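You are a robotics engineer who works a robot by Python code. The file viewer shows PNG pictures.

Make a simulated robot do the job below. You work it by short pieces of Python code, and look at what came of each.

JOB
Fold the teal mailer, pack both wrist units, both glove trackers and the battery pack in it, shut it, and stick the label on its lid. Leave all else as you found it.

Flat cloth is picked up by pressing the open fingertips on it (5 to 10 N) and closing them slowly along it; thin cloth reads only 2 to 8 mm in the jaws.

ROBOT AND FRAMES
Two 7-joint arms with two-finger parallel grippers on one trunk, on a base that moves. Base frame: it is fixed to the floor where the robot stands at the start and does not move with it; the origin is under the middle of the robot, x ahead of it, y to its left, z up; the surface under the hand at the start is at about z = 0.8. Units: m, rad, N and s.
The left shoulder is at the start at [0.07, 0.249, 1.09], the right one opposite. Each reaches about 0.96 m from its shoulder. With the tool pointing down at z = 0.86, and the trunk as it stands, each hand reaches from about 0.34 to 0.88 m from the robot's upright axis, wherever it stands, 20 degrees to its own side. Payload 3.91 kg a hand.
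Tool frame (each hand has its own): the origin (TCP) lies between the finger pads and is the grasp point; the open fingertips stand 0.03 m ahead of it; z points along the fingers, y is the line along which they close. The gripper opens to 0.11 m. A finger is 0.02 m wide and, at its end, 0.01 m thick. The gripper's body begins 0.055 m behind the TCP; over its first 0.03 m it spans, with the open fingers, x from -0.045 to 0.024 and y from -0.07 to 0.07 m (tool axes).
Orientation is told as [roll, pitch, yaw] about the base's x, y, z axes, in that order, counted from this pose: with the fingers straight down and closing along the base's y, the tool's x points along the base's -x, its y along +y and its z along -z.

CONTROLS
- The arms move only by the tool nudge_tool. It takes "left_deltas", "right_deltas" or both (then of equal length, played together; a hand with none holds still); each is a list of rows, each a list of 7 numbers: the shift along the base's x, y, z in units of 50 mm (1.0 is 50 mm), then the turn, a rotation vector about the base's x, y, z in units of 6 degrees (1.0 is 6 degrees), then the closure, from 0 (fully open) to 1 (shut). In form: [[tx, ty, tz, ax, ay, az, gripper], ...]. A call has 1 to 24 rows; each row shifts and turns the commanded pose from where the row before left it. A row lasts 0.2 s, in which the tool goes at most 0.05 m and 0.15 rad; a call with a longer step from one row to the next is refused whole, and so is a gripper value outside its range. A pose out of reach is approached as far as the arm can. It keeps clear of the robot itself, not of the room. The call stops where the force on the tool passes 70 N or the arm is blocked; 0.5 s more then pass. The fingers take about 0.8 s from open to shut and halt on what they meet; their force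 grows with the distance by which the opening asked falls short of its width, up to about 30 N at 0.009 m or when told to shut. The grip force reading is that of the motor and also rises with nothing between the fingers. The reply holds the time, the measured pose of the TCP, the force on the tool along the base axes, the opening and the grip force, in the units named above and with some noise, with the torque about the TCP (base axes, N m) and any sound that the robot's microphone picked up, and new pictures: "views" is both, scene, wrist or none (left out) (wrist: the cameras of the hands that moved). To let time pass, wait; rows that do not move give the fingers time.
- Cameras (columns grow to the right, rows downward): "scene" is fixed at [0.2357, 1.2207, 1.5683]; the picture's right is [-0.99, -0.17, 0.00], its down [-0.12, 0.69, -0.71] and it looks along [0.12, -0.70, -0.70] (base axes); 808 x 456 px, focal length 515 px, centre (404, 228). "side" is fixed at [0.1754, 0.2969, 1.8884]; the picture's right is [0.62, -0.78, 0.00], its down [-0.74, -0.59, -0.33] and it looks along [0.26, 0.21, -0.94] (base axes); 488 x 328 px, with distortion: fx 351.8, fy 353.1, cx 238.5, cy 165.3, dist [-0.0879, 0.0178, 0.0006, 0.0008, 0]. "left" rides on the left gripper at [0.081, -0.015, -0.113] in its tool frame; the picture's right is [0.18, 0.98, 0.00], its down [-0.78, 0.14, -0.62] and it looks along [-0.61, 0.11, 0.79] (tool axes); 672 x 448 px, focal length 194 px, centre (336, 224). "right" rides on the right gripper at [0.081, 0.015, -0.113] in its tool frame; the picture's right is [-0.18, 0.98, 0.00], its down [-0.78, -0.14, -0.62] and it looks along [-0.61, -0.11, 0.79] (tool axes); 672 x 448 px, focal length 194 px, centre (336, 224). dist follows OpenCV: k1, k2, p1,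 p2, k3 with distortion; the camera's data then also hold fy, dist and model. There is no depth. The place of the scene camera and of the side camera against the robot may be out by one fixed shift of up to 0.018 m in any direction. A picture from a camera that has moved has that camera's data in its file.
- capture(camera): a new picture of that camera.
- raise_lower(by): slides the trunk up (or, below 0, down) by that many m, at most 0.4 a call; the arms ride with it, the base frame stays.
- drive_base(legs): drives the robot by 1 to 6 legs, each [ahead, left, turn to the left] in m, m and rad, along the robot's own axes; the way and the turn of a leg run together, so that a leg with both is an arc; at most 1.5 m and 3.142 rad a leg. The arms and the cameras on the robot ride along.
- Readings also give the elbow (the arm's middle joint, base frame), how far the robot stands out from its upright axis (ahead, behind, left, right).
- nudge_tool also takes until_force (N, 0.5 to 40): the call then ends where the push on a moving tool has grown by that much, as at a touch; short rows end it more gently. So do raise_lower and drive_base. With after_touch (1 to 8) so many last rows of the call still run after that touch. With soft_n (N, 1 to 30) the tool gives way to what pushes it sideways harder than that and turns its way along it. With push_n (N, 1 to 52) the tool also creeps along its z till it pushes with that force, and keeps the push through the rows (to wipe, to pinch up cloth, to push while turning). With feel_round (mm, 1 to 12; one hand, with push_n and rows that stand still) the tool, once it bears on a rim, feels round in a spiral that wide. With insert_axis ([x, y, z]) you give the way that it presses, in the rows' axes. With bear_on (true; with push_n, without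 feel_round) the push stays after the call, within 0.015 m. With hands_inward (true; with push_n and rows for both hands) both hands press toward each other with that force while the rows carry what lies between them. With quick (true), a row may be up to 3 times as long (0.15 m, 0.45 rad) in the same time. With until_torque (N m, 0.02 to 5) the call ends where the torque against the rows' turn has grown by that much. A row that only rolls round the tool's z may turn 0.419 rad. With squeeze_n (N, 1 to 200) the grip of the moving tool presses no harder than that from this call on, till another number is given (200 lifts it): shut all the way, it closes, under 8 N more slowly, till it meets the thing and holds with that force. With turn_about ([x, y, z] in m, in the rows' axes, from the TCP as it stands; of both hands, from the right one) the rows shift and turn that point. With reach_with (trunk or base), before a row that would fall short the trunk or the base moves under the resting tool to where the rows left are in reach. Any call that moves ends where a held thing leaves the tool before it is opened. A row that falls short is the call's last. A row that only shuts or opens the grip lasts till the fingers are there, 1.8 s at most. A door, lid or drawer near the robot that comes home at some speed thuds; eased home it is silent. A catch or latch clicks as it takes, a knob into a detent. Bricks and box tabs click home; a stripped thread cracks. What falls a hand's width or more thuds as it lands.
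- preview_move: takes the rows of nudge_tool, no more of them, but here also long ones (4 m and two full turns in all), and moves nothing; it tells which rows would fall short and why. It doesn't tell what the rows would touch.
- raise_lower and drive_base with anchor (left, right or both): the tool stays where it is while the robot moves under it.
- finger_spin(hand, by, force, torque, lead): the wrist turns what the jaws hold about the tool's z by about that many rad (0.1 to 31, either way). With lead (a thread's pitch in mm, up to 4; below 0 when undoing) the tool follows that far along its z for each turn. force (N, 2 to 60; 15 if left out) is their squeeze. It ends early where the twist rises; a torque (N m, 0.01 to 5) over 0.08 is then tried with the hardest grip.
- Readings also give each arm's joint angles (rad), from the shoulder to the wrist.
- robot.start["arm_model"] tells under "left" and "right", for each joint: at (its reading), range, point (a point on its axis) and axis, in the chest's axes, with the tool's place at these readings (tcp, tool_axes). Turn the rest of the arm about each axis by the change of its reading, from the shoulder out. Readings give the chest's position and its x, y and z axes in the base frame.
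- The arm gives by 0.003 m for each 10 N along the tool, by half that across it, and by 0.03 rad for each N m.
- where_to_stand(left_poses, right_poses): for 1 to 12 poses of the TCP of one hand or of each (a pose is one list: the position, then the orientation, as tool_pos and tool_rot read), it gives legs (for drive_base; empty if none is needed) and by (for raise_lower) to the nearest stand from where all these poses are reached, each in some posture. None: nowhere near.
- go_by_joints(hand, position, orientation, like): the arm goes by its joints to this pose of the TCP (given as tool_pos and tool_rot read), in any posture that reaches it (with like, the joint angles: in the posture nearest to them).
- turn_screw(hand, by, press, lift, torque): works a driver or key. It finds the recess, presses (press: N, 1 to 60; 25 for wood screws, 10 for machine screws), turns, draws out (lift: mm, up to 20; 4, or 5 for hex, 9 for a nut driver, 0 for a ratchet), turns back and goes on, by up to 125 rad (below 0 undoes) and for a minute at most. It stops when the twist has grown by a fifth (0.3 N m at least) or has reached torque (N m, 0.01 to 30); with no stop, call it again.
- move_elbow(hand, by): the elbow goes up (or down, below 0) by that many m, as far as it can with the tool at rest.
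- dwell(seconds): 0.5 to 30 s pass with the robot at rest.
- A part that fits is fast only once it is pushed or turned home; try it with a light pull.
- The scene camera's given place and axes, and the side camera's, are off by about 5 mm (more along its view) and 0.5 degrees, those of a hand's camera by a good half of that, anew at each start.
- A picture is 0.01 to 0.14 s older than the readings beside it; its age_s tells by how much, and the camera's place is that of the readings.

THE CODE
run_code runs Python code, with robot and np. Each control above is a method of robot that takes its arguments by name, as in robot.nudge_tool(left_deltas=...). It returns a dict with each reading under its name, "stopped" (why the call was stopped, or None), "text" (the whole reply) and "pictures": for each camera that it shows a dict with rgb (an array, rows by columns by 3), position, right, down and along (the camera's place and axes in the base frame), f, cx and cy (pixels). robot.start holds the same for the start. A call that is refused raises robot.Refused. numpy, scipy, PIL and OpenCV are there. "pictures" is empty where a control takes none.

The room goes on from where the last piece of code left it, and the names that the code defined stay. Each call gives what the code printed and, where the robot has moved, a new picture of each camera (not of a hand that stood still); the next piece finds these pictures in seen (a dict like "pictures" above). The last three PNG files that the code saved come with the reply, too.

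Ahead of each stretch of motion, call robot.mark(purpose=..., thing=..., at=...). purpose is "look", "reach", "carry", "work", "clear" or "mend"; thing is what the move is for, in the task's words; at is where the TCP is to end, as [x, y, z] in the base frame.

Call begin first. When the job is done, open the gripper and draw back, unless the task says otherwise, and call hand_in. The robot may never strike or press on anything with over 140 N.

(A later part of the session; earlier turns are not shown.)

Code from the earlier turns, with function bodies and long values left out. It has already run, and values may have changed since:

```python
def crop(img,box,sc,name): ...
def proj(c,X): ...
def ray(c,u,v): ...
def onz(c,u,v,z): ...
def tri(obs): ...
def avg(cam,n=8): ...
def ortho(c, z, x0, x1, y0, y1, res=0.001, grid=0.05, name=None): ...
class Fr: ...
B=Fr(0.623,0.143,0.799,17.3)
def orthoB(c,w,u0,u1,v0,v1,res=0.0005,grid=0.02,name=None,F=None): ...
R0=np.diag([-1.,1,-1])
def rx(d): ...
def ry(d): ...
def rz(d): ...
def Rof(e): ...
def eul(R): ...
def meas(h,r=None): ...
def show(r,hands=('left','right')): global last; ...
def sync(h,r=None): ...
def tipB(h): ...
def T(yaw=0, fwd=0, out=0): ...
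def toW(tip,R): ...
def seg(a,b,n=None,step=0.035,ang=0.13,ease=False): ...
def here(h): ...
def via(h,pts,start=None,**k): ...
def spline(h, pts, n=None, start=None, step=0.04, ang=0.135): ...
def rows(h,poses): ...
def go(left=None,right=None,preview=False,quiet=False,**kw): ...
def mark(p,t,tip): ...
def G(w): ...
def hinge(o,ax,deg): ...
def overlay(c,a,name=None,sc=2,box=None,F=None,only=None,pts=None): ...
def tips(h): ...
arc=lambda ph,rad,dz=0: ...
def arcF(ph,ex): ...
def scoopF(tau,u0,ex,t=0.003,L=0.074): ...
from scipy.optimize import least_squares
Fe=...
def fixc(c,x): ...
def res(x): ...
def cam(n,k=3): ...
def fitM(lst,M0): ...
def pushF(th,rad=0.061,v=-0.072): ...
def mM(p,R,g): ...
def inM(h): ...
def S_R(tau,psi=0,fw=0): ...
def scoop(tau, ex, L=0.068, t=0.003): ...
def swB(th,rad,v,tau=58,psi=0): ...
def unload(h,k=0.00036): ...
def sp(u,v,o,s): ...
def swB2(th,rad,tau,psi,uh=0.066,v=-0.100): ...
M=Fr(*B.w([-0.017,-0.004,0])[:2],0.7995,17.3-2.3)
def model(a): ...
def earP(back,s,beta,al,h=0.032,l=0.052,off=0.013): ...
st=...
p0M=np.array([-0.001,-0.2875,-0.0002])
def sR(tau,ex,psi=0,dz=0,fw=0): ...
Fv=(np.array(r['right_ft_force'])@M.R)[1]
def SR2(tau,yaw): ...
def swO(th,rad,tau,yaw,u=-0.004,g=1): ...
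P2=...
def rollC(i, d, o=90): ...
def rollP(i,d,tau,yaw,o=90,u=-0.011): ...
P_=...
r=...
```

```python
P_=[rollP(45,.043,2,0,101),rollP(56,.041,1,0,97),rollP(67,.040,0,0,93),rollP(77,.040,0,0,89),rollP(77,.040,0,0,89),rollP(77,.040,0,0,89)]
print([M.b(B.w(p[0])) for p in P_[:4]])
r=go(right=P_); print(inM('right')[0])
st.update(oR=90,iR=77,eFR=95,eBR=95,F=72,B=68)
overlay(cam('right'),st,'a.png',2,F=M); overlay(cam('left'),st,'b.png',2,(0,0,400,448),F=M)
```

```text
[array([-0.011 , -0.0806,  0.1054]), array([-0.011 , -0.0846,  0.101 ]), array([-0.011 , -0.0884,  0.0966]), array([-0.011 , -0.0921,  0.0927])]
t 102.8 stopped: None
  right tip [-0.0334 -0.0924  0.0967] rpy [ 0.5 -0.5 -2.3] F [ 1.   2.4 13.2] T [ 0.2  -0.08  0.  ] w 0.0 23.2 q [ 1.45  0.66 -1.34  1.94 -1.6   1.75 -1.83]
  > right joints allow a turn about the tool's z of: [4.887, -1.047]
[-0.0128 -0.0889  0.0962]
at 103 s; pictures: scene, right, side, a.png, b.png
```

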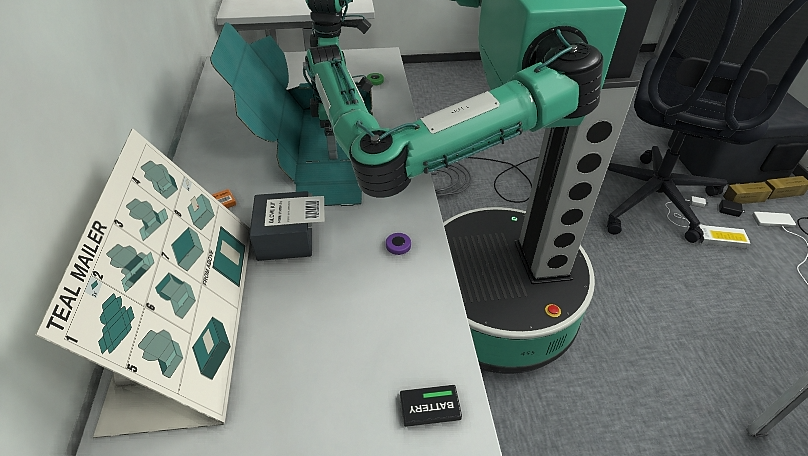

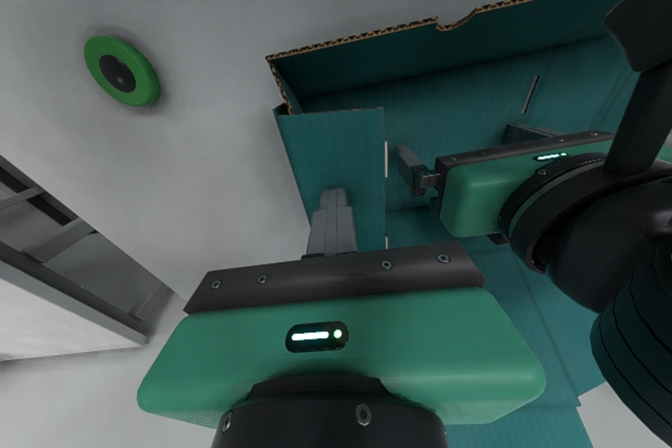

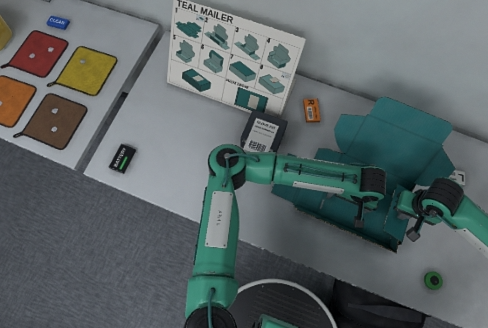

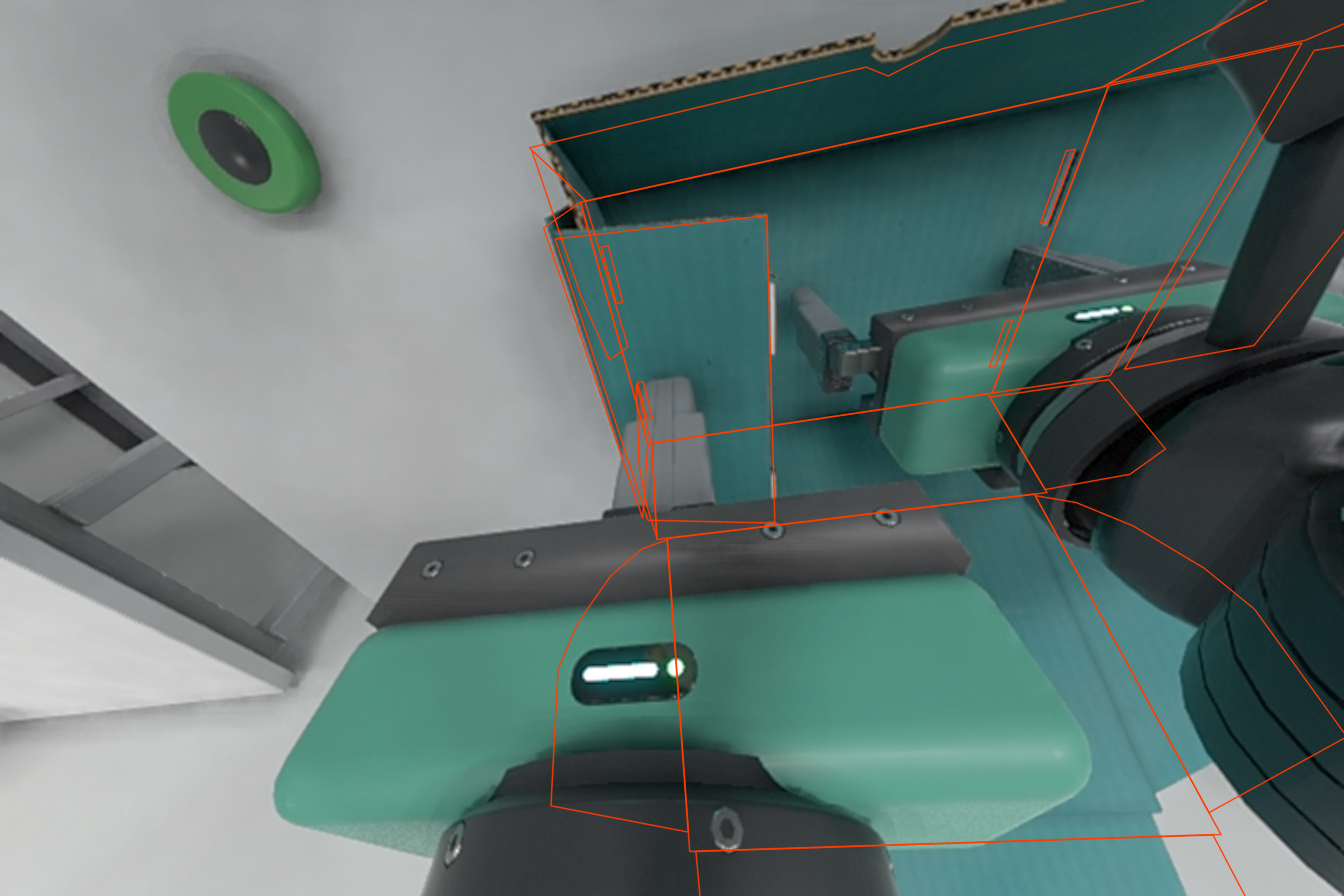

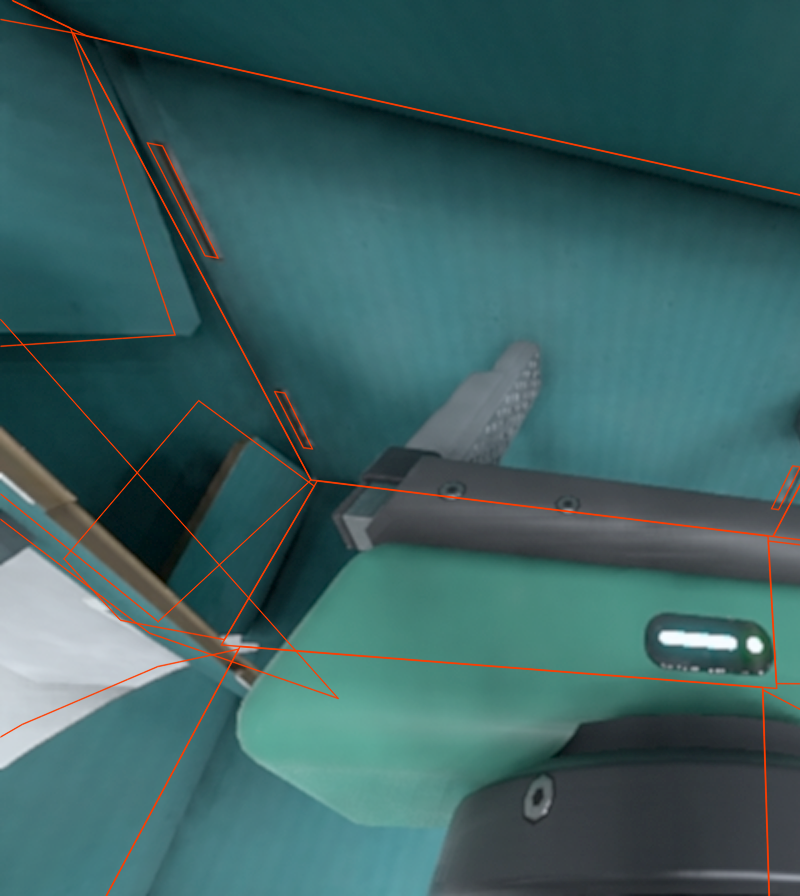

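```python
def S_L(tau,psi=0,fw=0): return ry(-fw)@rz(-psi)@rx(-tau)@rz(90)@R0
unload('left'); p,R=tipB('left')
s0=mM(earP(1,1,62,-6,h=0.03)+[0.005,0.004,0.003],S_L(38,10),1)
Lp=spline('left',[(p+[0,0.005,0.05],R,0.2),mM((0.0,0.13,0.065),rx(-8)@rz(25)@R0,0.7),mM((0.05,0.215,0.06),rx(-20)@rz(62)@R0,1),mM((0.115,0.222,0.05),S_L(27,4),1),mM((0.123,0.198,0.034),S_L(34,8),1),s0],step=0.04,ang=0.14)
seq=[(8,66,39,9),(22,69,40,6),(37,70,41,2),(52,69,42,-2),(67,67,43,-6),(82,65,44,-10),(97,63,45,-14),(111,61,45,-18),(123,60,45,-21),(134,59,45,-23),(142,59,45,-24),(142,59,45,-24)]
P_=[mM(earP(1,1,b,a,h=0.030),S_L(t,ps),1) for a,b,t,ps in seq]
print(len(Lp)); r=go(left=Lp+P_,preview=True)
if 'every row' in r['text']:
    mark('reach','teal mailer back left ear',s0[0])
    r=go(left=Lp); show(r,('right',))
    st.update(oR=90,iR=72,eFR=98,eBR=110,F=66,B=62,lid=-2)
    overlay(cam('left'),st,'a.png',2,F=M); overlay(cam('scene'),st,'b.png',5,(160,0,440,230),F=M)
```

```text
15
27 rows; every row is in reach
t 106.2 stopped: None
  left tip [0.1068 0.1645 0.0234] rpy [ 0.3 38.7 77.9] F [0.6 1.3 4.3] T [-0.02  0.07 -0.02] w 0.0001 23.5 q [ 1.17  0.6  -1.12  1.34  1.82 -1.41  1.99]
  > left joints allow a turn about the tool's z of: [4.887, -1.047]
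t 106.2 stopped: None
  right tip [-0.0318 -0.0919  0.095 ] rpy [ 0.1  0.  -2.4] F [0.3 0.6 6.5] T [ 0.06 -0.03  0.04] w 0.0 23.3 q [ 1.45  0.66 -1.34  1.95 -1.6   1.75 -1.83]
  > left joints allow a turn about the tool's z of: [4.887, -1.047]
at 106 s; pictures: scene, right, left, side, a.png, b.png
```

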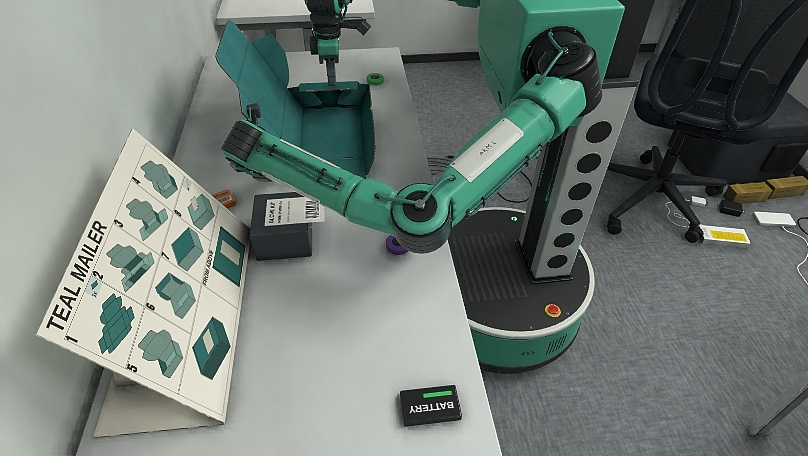

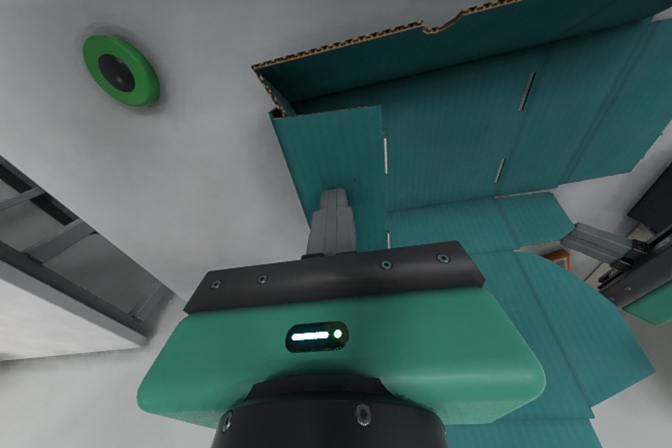

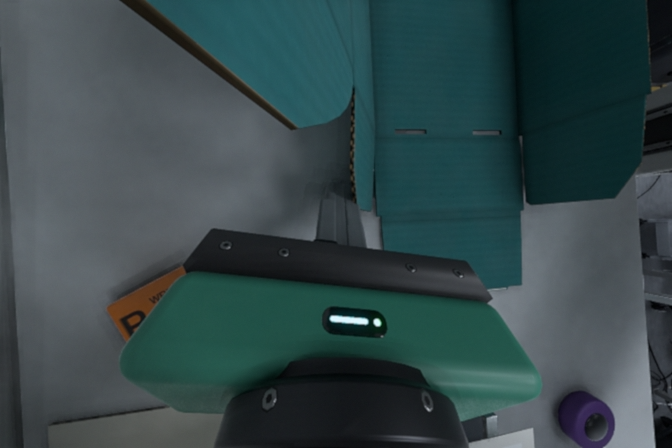

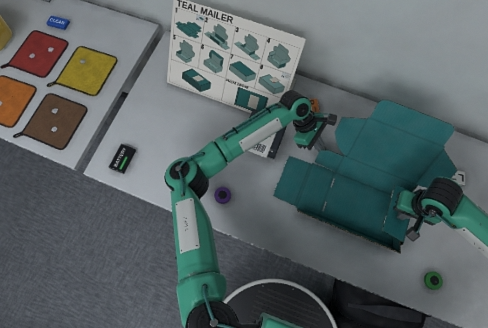

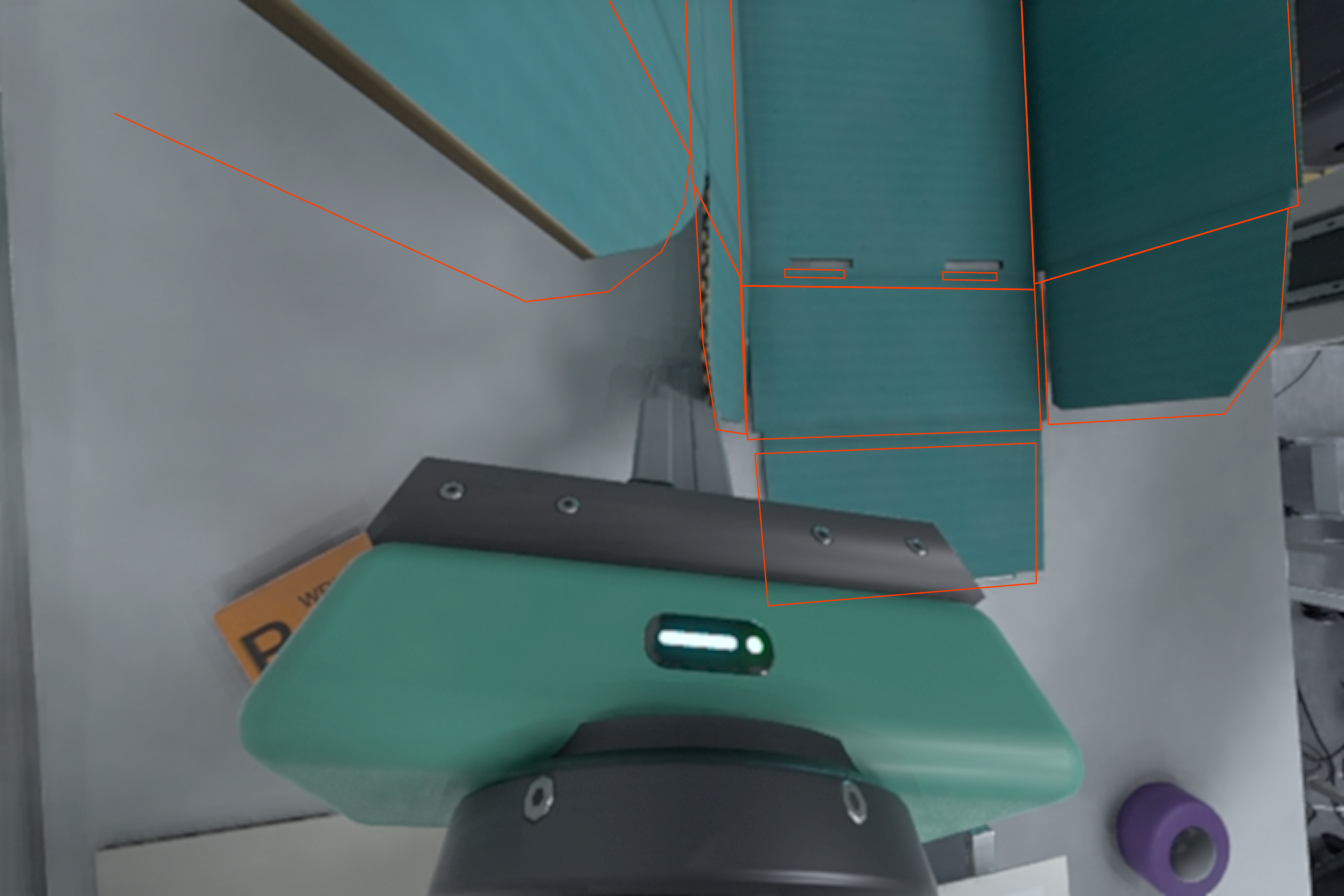

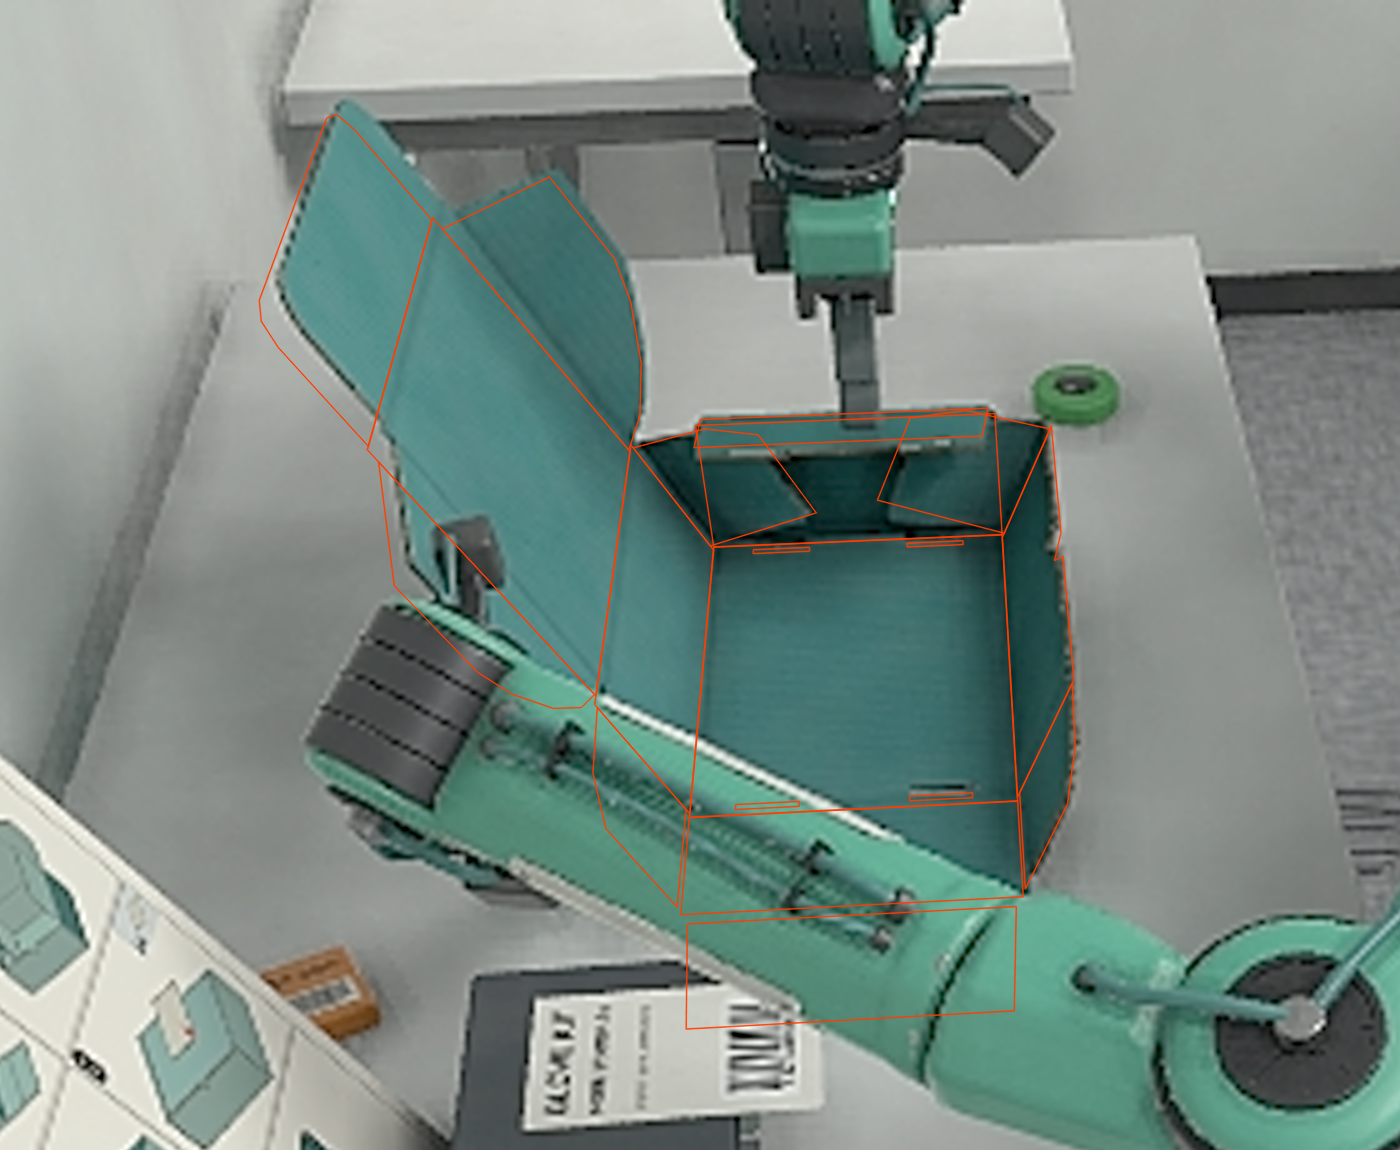

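```python
r=robot.capture(camera='left'); print(r['text'])
cl=cam('left'); cr=cam('right'); cS=cam('scene')
Fe.update({'sLb0':(.027,.1165),'sLb1':(.058,.1165)})
M=fitM([(cl,'sLb1',790/2,263/2),(cl,'sLb0',853/2,264/2),(cl,'sLf1',945/2,265/2),(cl,'sLf0',1002/2,266/2),(cl,'LIf',1043/2,570/2),(cr,'sLf0',532,73),(cr,'sLf1',522,110),(cr,'sLb0',503,159),(cr,'sLb1',497,182),(cS,'sLf0',160+968/5,787/5),(cS,'sLf1',160+910/5,789/5)],M)
overlay(cr,st,'a.png',2,F=M,pts=[M.b(B.w(t)) for t in tips('left')])
```

```text
taken
M [-0.0182 -0.0104  0.0005] -1.49 [-0.3 -0.5 -2.1 -0.9  1.  -1.1 -0.6 -1.4  0.4 -0.8  2.7 -0.4  0.1 -0.2  1.8  1.4 -0.1  1.6  1.9 -0.2  1.   0.2]
at 106 s; pictures: a.png
```

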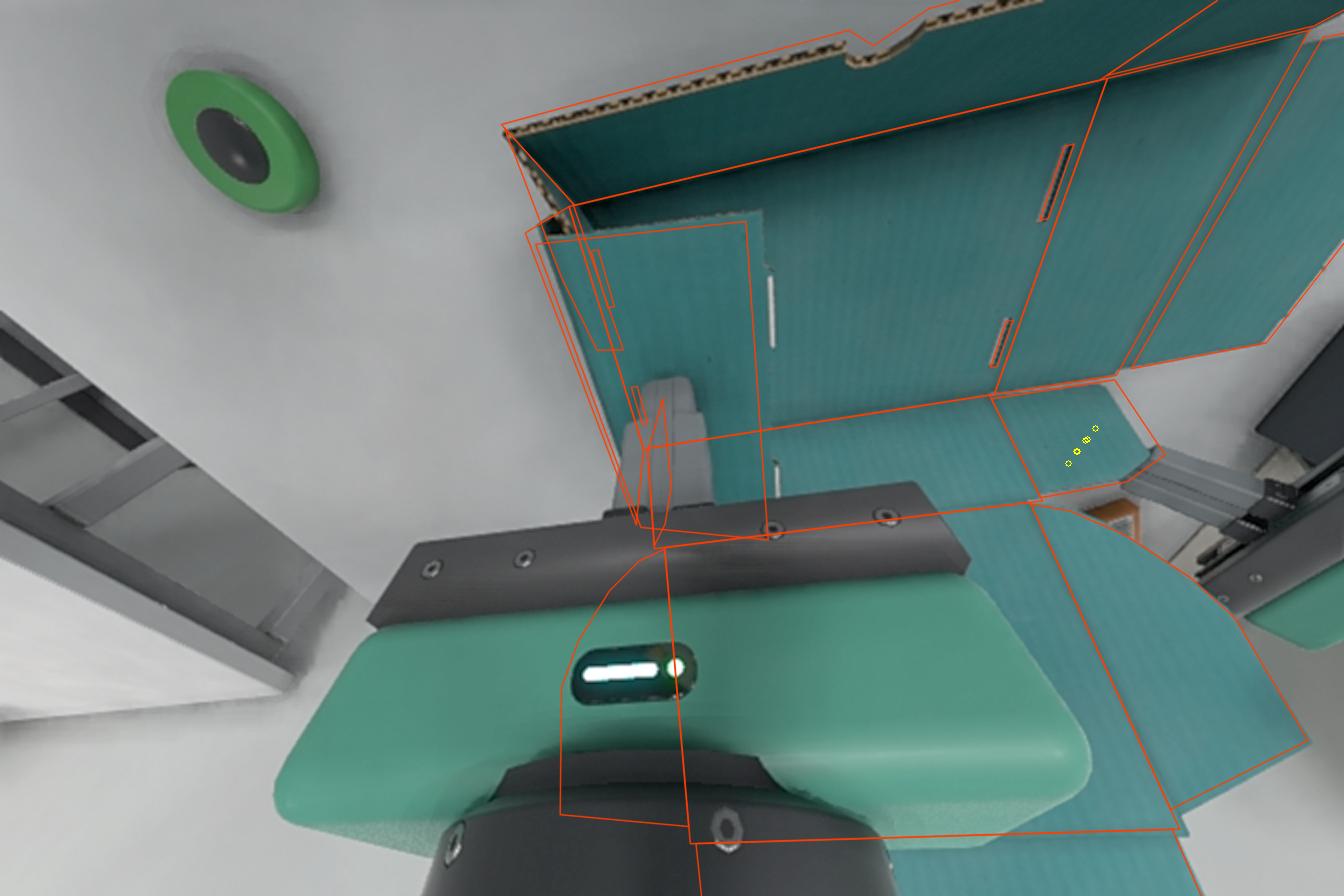

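```python
sync('left'); p,R=tipB('right')
P_=[mM(earP(1,1,b,a,h=0.030),S_L(t,ps),1) for a,b,t,ps in seq]
Rp=via('right',[(p+[0,0,-0.0028],R,1,2)])
mark('work','teal mailer back left ear',P_[-1][0])
r=go(left=[mM(earP(1,1,62,-2,h=0.03)+[0.002,0.002,0.002],S_L(38,10),1)]+P_,right=Rp)
st.update(eBL=135,F=68,oR=94)
overlay(cam('right'),st,'a.png',2,F=M)
s0=mM(earP(0,1,68,-4,h=0.03,off=0.018),S_L(22,-4,14),1)
P3=spline('left',[mM((0.036,0.135,0.052),S_L(41,-18),1),mM((0.0,0.195,0.056),S_L(32,-10,4),1),mM((-0.075,0.224,0.052),S_L(27,-6,10),1),mM((-0.125,0.2,0.036),S_L(24,-4,14),1),s0],step=0.035)
r=go(left=P3,preview=True)
if 'every row' in r['text']:
    mark('reach','teal mailer front left ear',s0[0])
    r=go(left=P3); show(r,('right',))
    st.update(eBL=68)
    overlay(cam('right'),st,'b.png',2,F=M)
```

```text
t 109.1 stopped: None
  left tip [0.0417 0.0752 0.0477] rpy [ -0.2  44.5 112.2] F [-0.6  0.8 -0.2] T [-0.02 -0.02  0.02] w 0.0001 23.7 q [ 0.97  0.64 -1.01  1.9   1.25 -1.09  3.01]
  right tip [-0.032  -0.0931  0.0895] rpy [-0.1  0.1 -2.5] F [ 0.8 -1.3  5.7] T [ 0.01  0.02 -0.03] w 0.0 23.3 q [ 1.45  0.66 -1.34  1.95 -1.61  1.75 -1.83]
  > left joints allow a turn about the tool's z of: [6.109, 0.0]
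  > right joints allow a turn about the tool's z of: [4.887, -1.047]
10 rows; every row is in reach
t 111.6 stopped: None
  left tip [-0.1261  0.1631  0.0191] rpy [-15.3  22.1  86.5] F [ 1.  -0.2  0.2] T [ 0.   -0.02 -0.02] w 0.0001 23.8 q [ 0.93  0.9  -1.1   2.4   1.1  -1.38  2.93]
  > left joints allow a turn about the tool's z of: [6.109, -0.524]
t 111.6 stopped: None
  right tip [-0.0318 -0.0926  0.0894] rpy [-0.1  0.1 -2.5] F [ 0.2 -1.5  5.3] T [-0.03 -0.01  0.02] w 0.0 23.6 q [ 1.45  0.66 -1.34  1.94 -1.61  1.75 -1.83]
  > left joints allow a turn about the tool's z of: [6.109, -0.524]
at 112 s; pictures: scene, right, left, side, a.png, b.png
```

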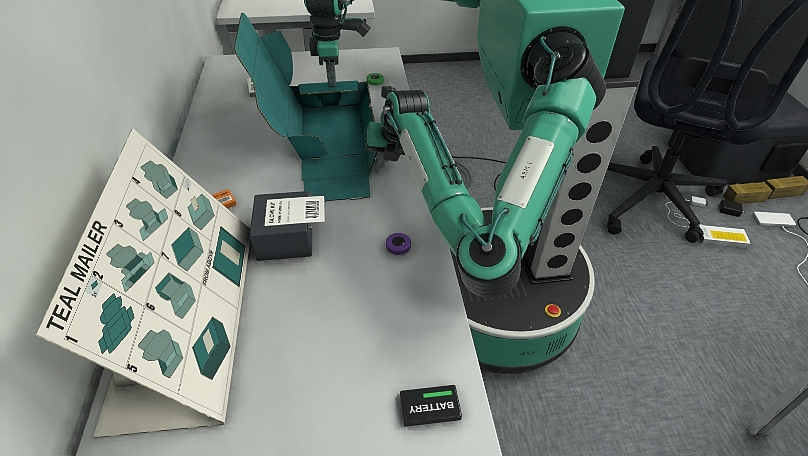

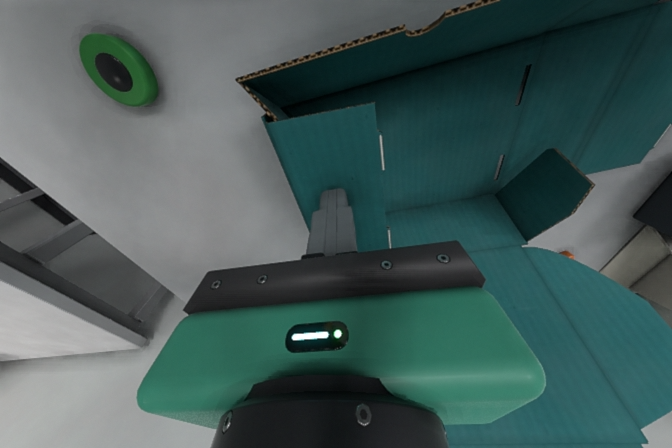

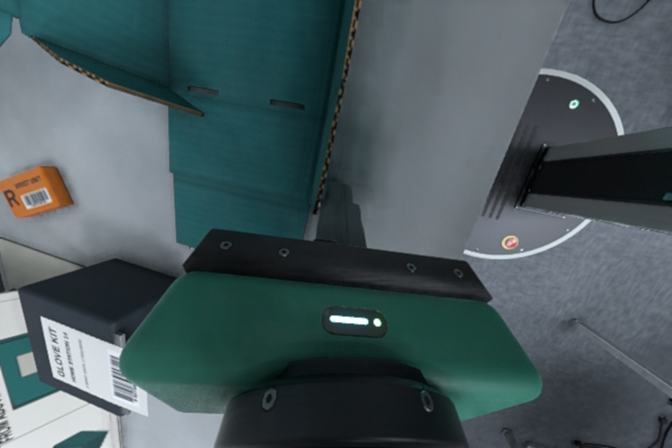

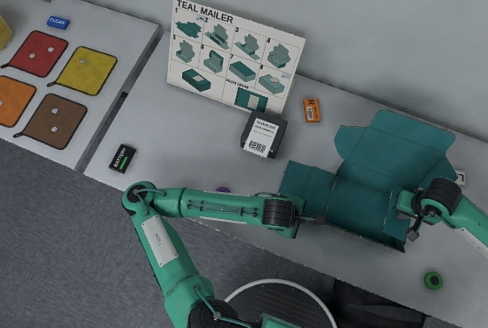

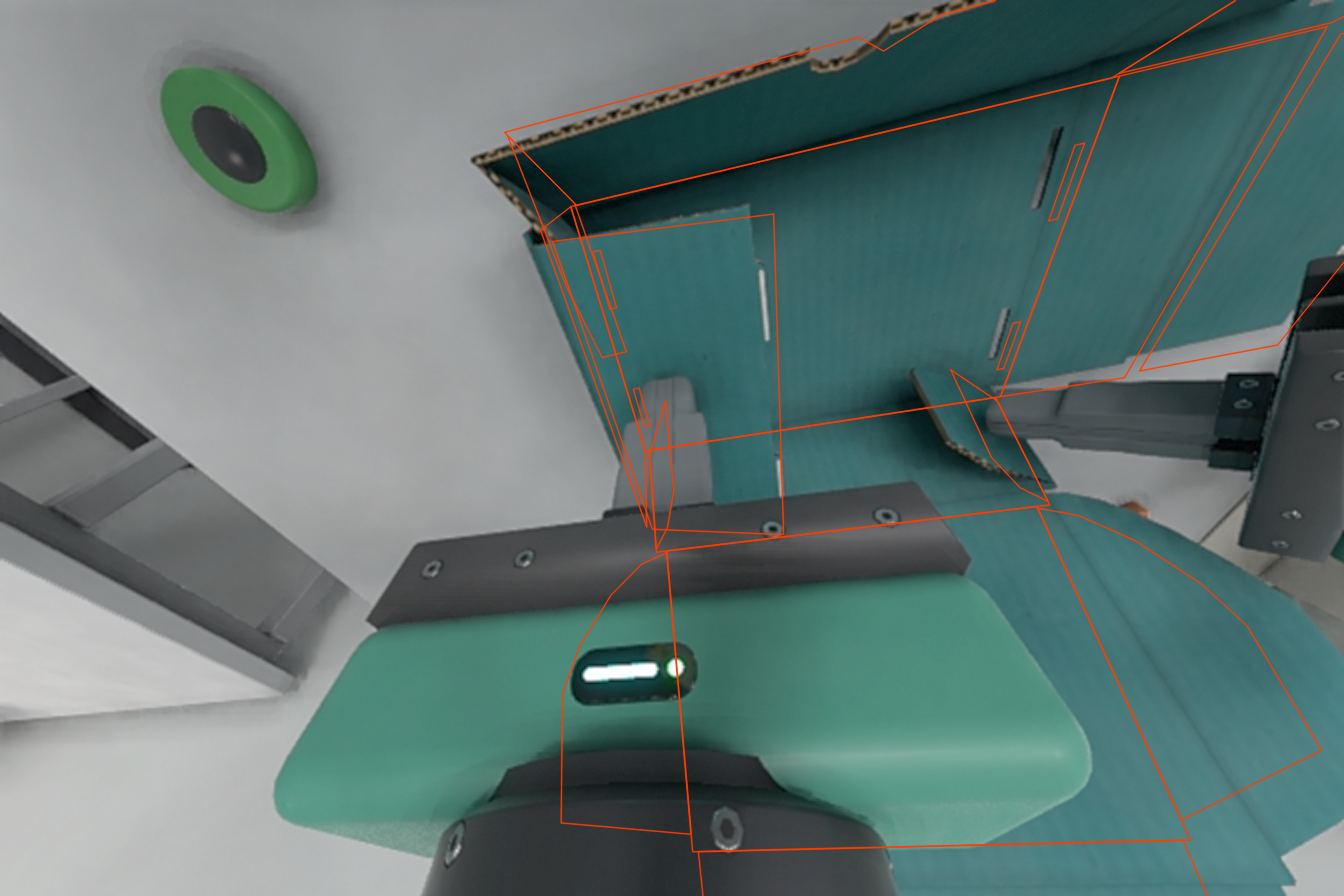

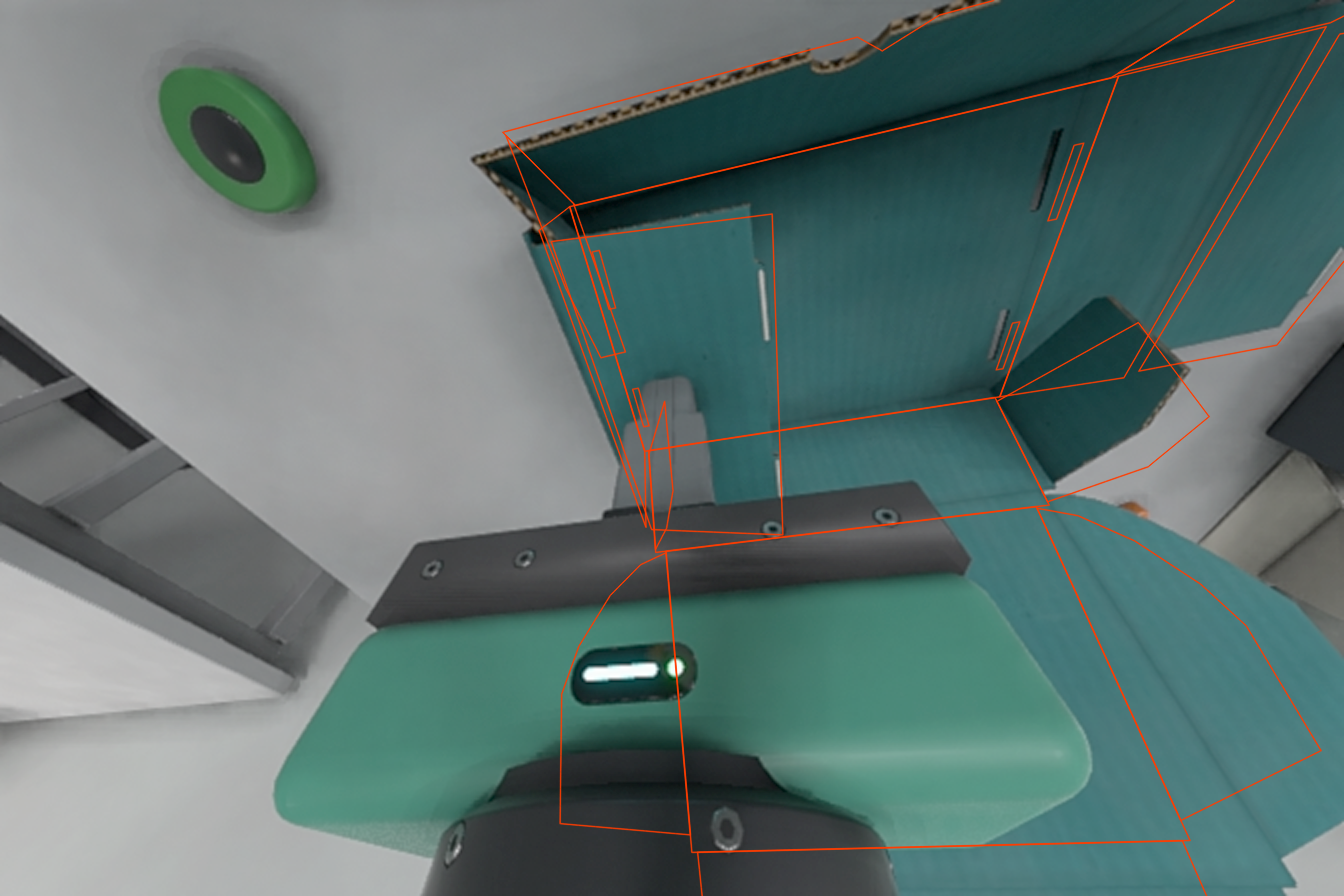

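```python
def fitAll(lst,free,M0,st0,pose=True):
    def un(y):
        F=Fr(y[0],y[1],0.7995,y[2]) if pose else M0; return F,{**st0,**dict(zip(free,y[3:]))}
    def rs(y):
        F,a=un(y); Pn=model(a); out=[]
        for c,k,u,v in lst:
            X=[*Fe[k],0.003] if isinstance(k,str) else Pn[k[0]][k[1]]
            out+=list(proj(c,F.w(X))[0]-[u,v])
        return np.array(out+[(y[3+i]-st0.get(k,0))*0.01 for i,k in enumerate(free)])
    s=least_squares(rs,[M0.o[0],M0.o[1],M0.deg]+[st0.get(k,0) for k in free],loss='soft_l1',x_scale=[.001,.001,.3]+[1]*len(free))
    F,a=un(s.x); print('M',B.b(F.o)[:2],round(F.deg-17.3,2),{k:round(a[k]) for k in free},s.fun[:2*len(lst)].round(1)); return F,a
cl=cam('left'); cr=cam('right')
L1=[(cr,k,u/2,v/2) for k,(u,v) in [(('F',1),(474,162)),(('F',2),(812,60)),(('F',4),(888,27)),('sLf0',(1060,128)),('sLf1',(1036,210)),('sLb0',(1005,310)),('sLb1',(993,358)),(('iR',1),(751,205)),(('oR',1),(526,234)),(('eBL',1),(1108,297)),(('eBL',2),(1187,368)),(('eBL',3),(1147,428)),(('B',2),(1053,490))]]
L1+=[(cl,'sLb1',188,88),(cl,'sLb0',218,93),(cl,'sLf1',271,101),(cl,'sLf0',305,107)]
M,st=fitAll(L1,['F','B','oR','iR','eBL'],M,st)
print(inM('right')[0],inM('left')[0])
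overlay(cr,st,'a.png',2,F=M); overlay(cl,st,'b.png',2,F=M); overlay(cam('scene'),st,'c.png',5,(160,0,440,230),F=M)
```

```text
M [-0.0219 -0.0189] 0.72 {'F': 71, 'B': 71, 'oR': 98, 'iR': 74, 'eBL': 73} [-0.3  0.4  0.8 -2.8  3.1  0.8 -0.1  0.2  0.6 -1.8  0.8  0.9 -0.2  0.9  1.1  0.  -0.8  1.4 -1.3 -3.   2.8  0.5 -0.4  1.6  3.3 -0.4 -0.1 -1.7 -0.5 -1.9  1.1
 -1.1  0.5 -1.8]
[-0.0108 -0.0736  0.0889] [-0.1019  0.1833  0.0186]
at 112 s; pictures: a.png, b.png, c.png
```

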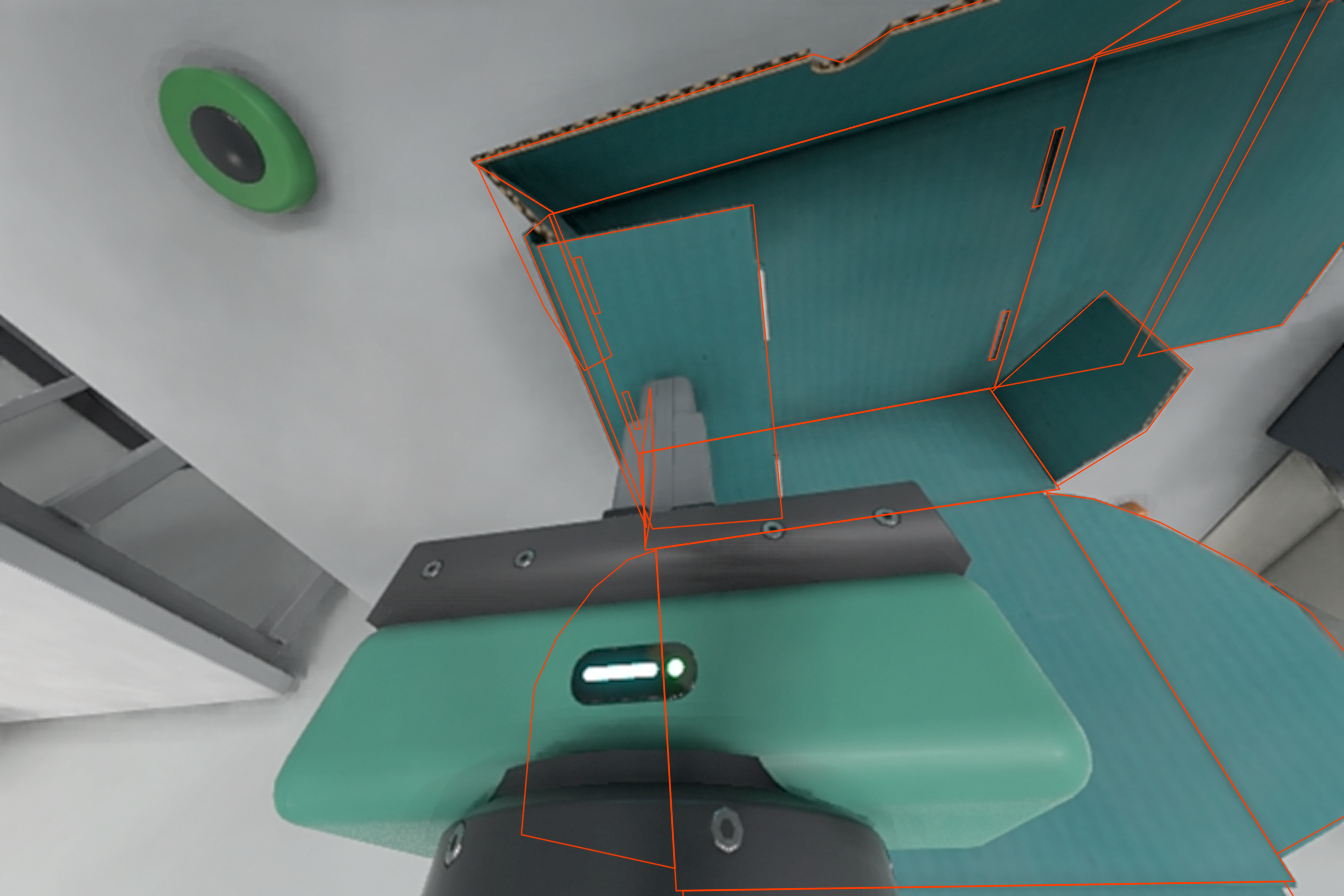

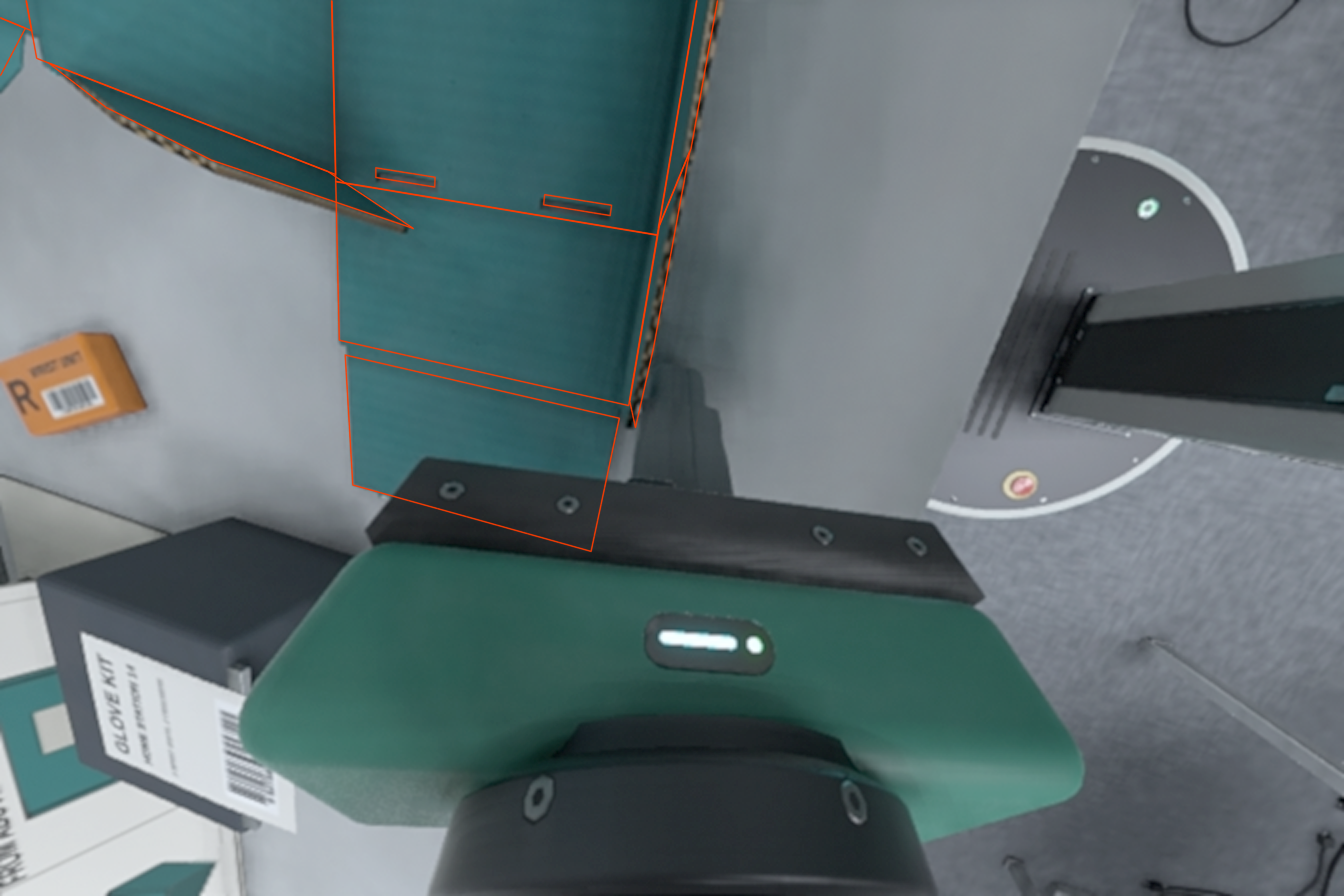

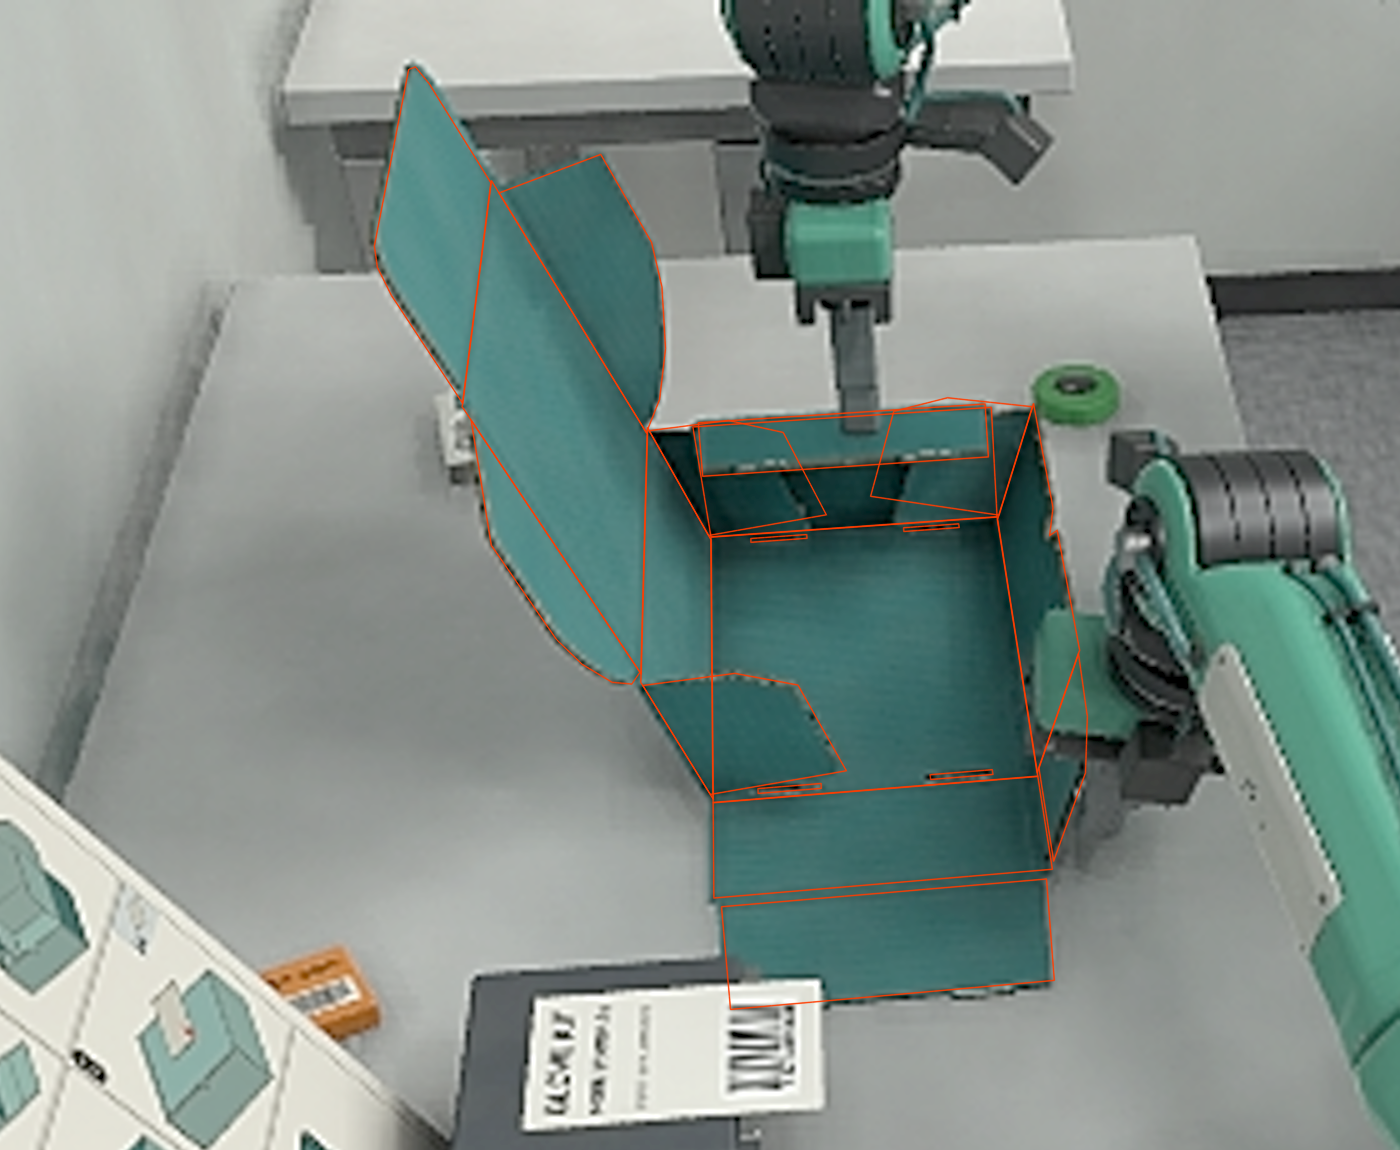

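```python
seq=[(8,74,22,-2,13),(23,78,22,0,11),(39,79,22,2,9),(55,78,23,4,7),(71,76,24,6,5),(87,74,25,8,2),(103,72,26,10,0),(118,70,27,12,-2),(130,69,28,13,-3),(139,68,28,14,-4),(139,68,28,14,-4)]
P4=[mM(earP(0,1,b,a,h=0.028),S_L(t,ps,fw),1) for a,b,t,ps,fw in seq]
p,R=tipB('right'); Rp=via('right',[(p+[0,-0.006,-0.002],R,1,3)])
r=go(left=P4,right=Rp,preview=True)
if 'every row' in r['text']:
    mark('work','teal mailer front left ear',P4[-1][0])
    r=go(left=P4,right=Rp)
    st.update(eFL=135)
    overlay(cam('right'),st,'a.png',2,F=M); overlay(cam('scene'),st,'c.png',5,(160,0,440,230),F=M)
```

```text
11 rows; every row is in reach
t 114.0 stopped: None
  left tip [-0.0744  0.0699  0.0422] rpy [ 4.2 28.6 78.5] F [ 0.3 -0.3  2.1] T [ 0.01 -0.01  0.  ] w 0.0001 23.6 q [ 1.06  0.56 -1.08  1.95  1.55 -1.51  2.61]
  right tip [-0.0313 -0.0982  0.0898] rpy [ 0.1 -0.1 -2.4] F [1.8 1.2 7.4] T [ 0.09 -0.02  0.  ] w 0.0 22.8 q [ 1.44  0.68 -1.34  1.95 -1.61  1.74 -1.84]
  > left joints allow a turn about the tool's z of: [5.585, -0.349]
  > right joints allow a turn about the tool's z of: [4.887, -1.047]
at 114 s; pictures: scene, right, left, side, a.png, c.png
```

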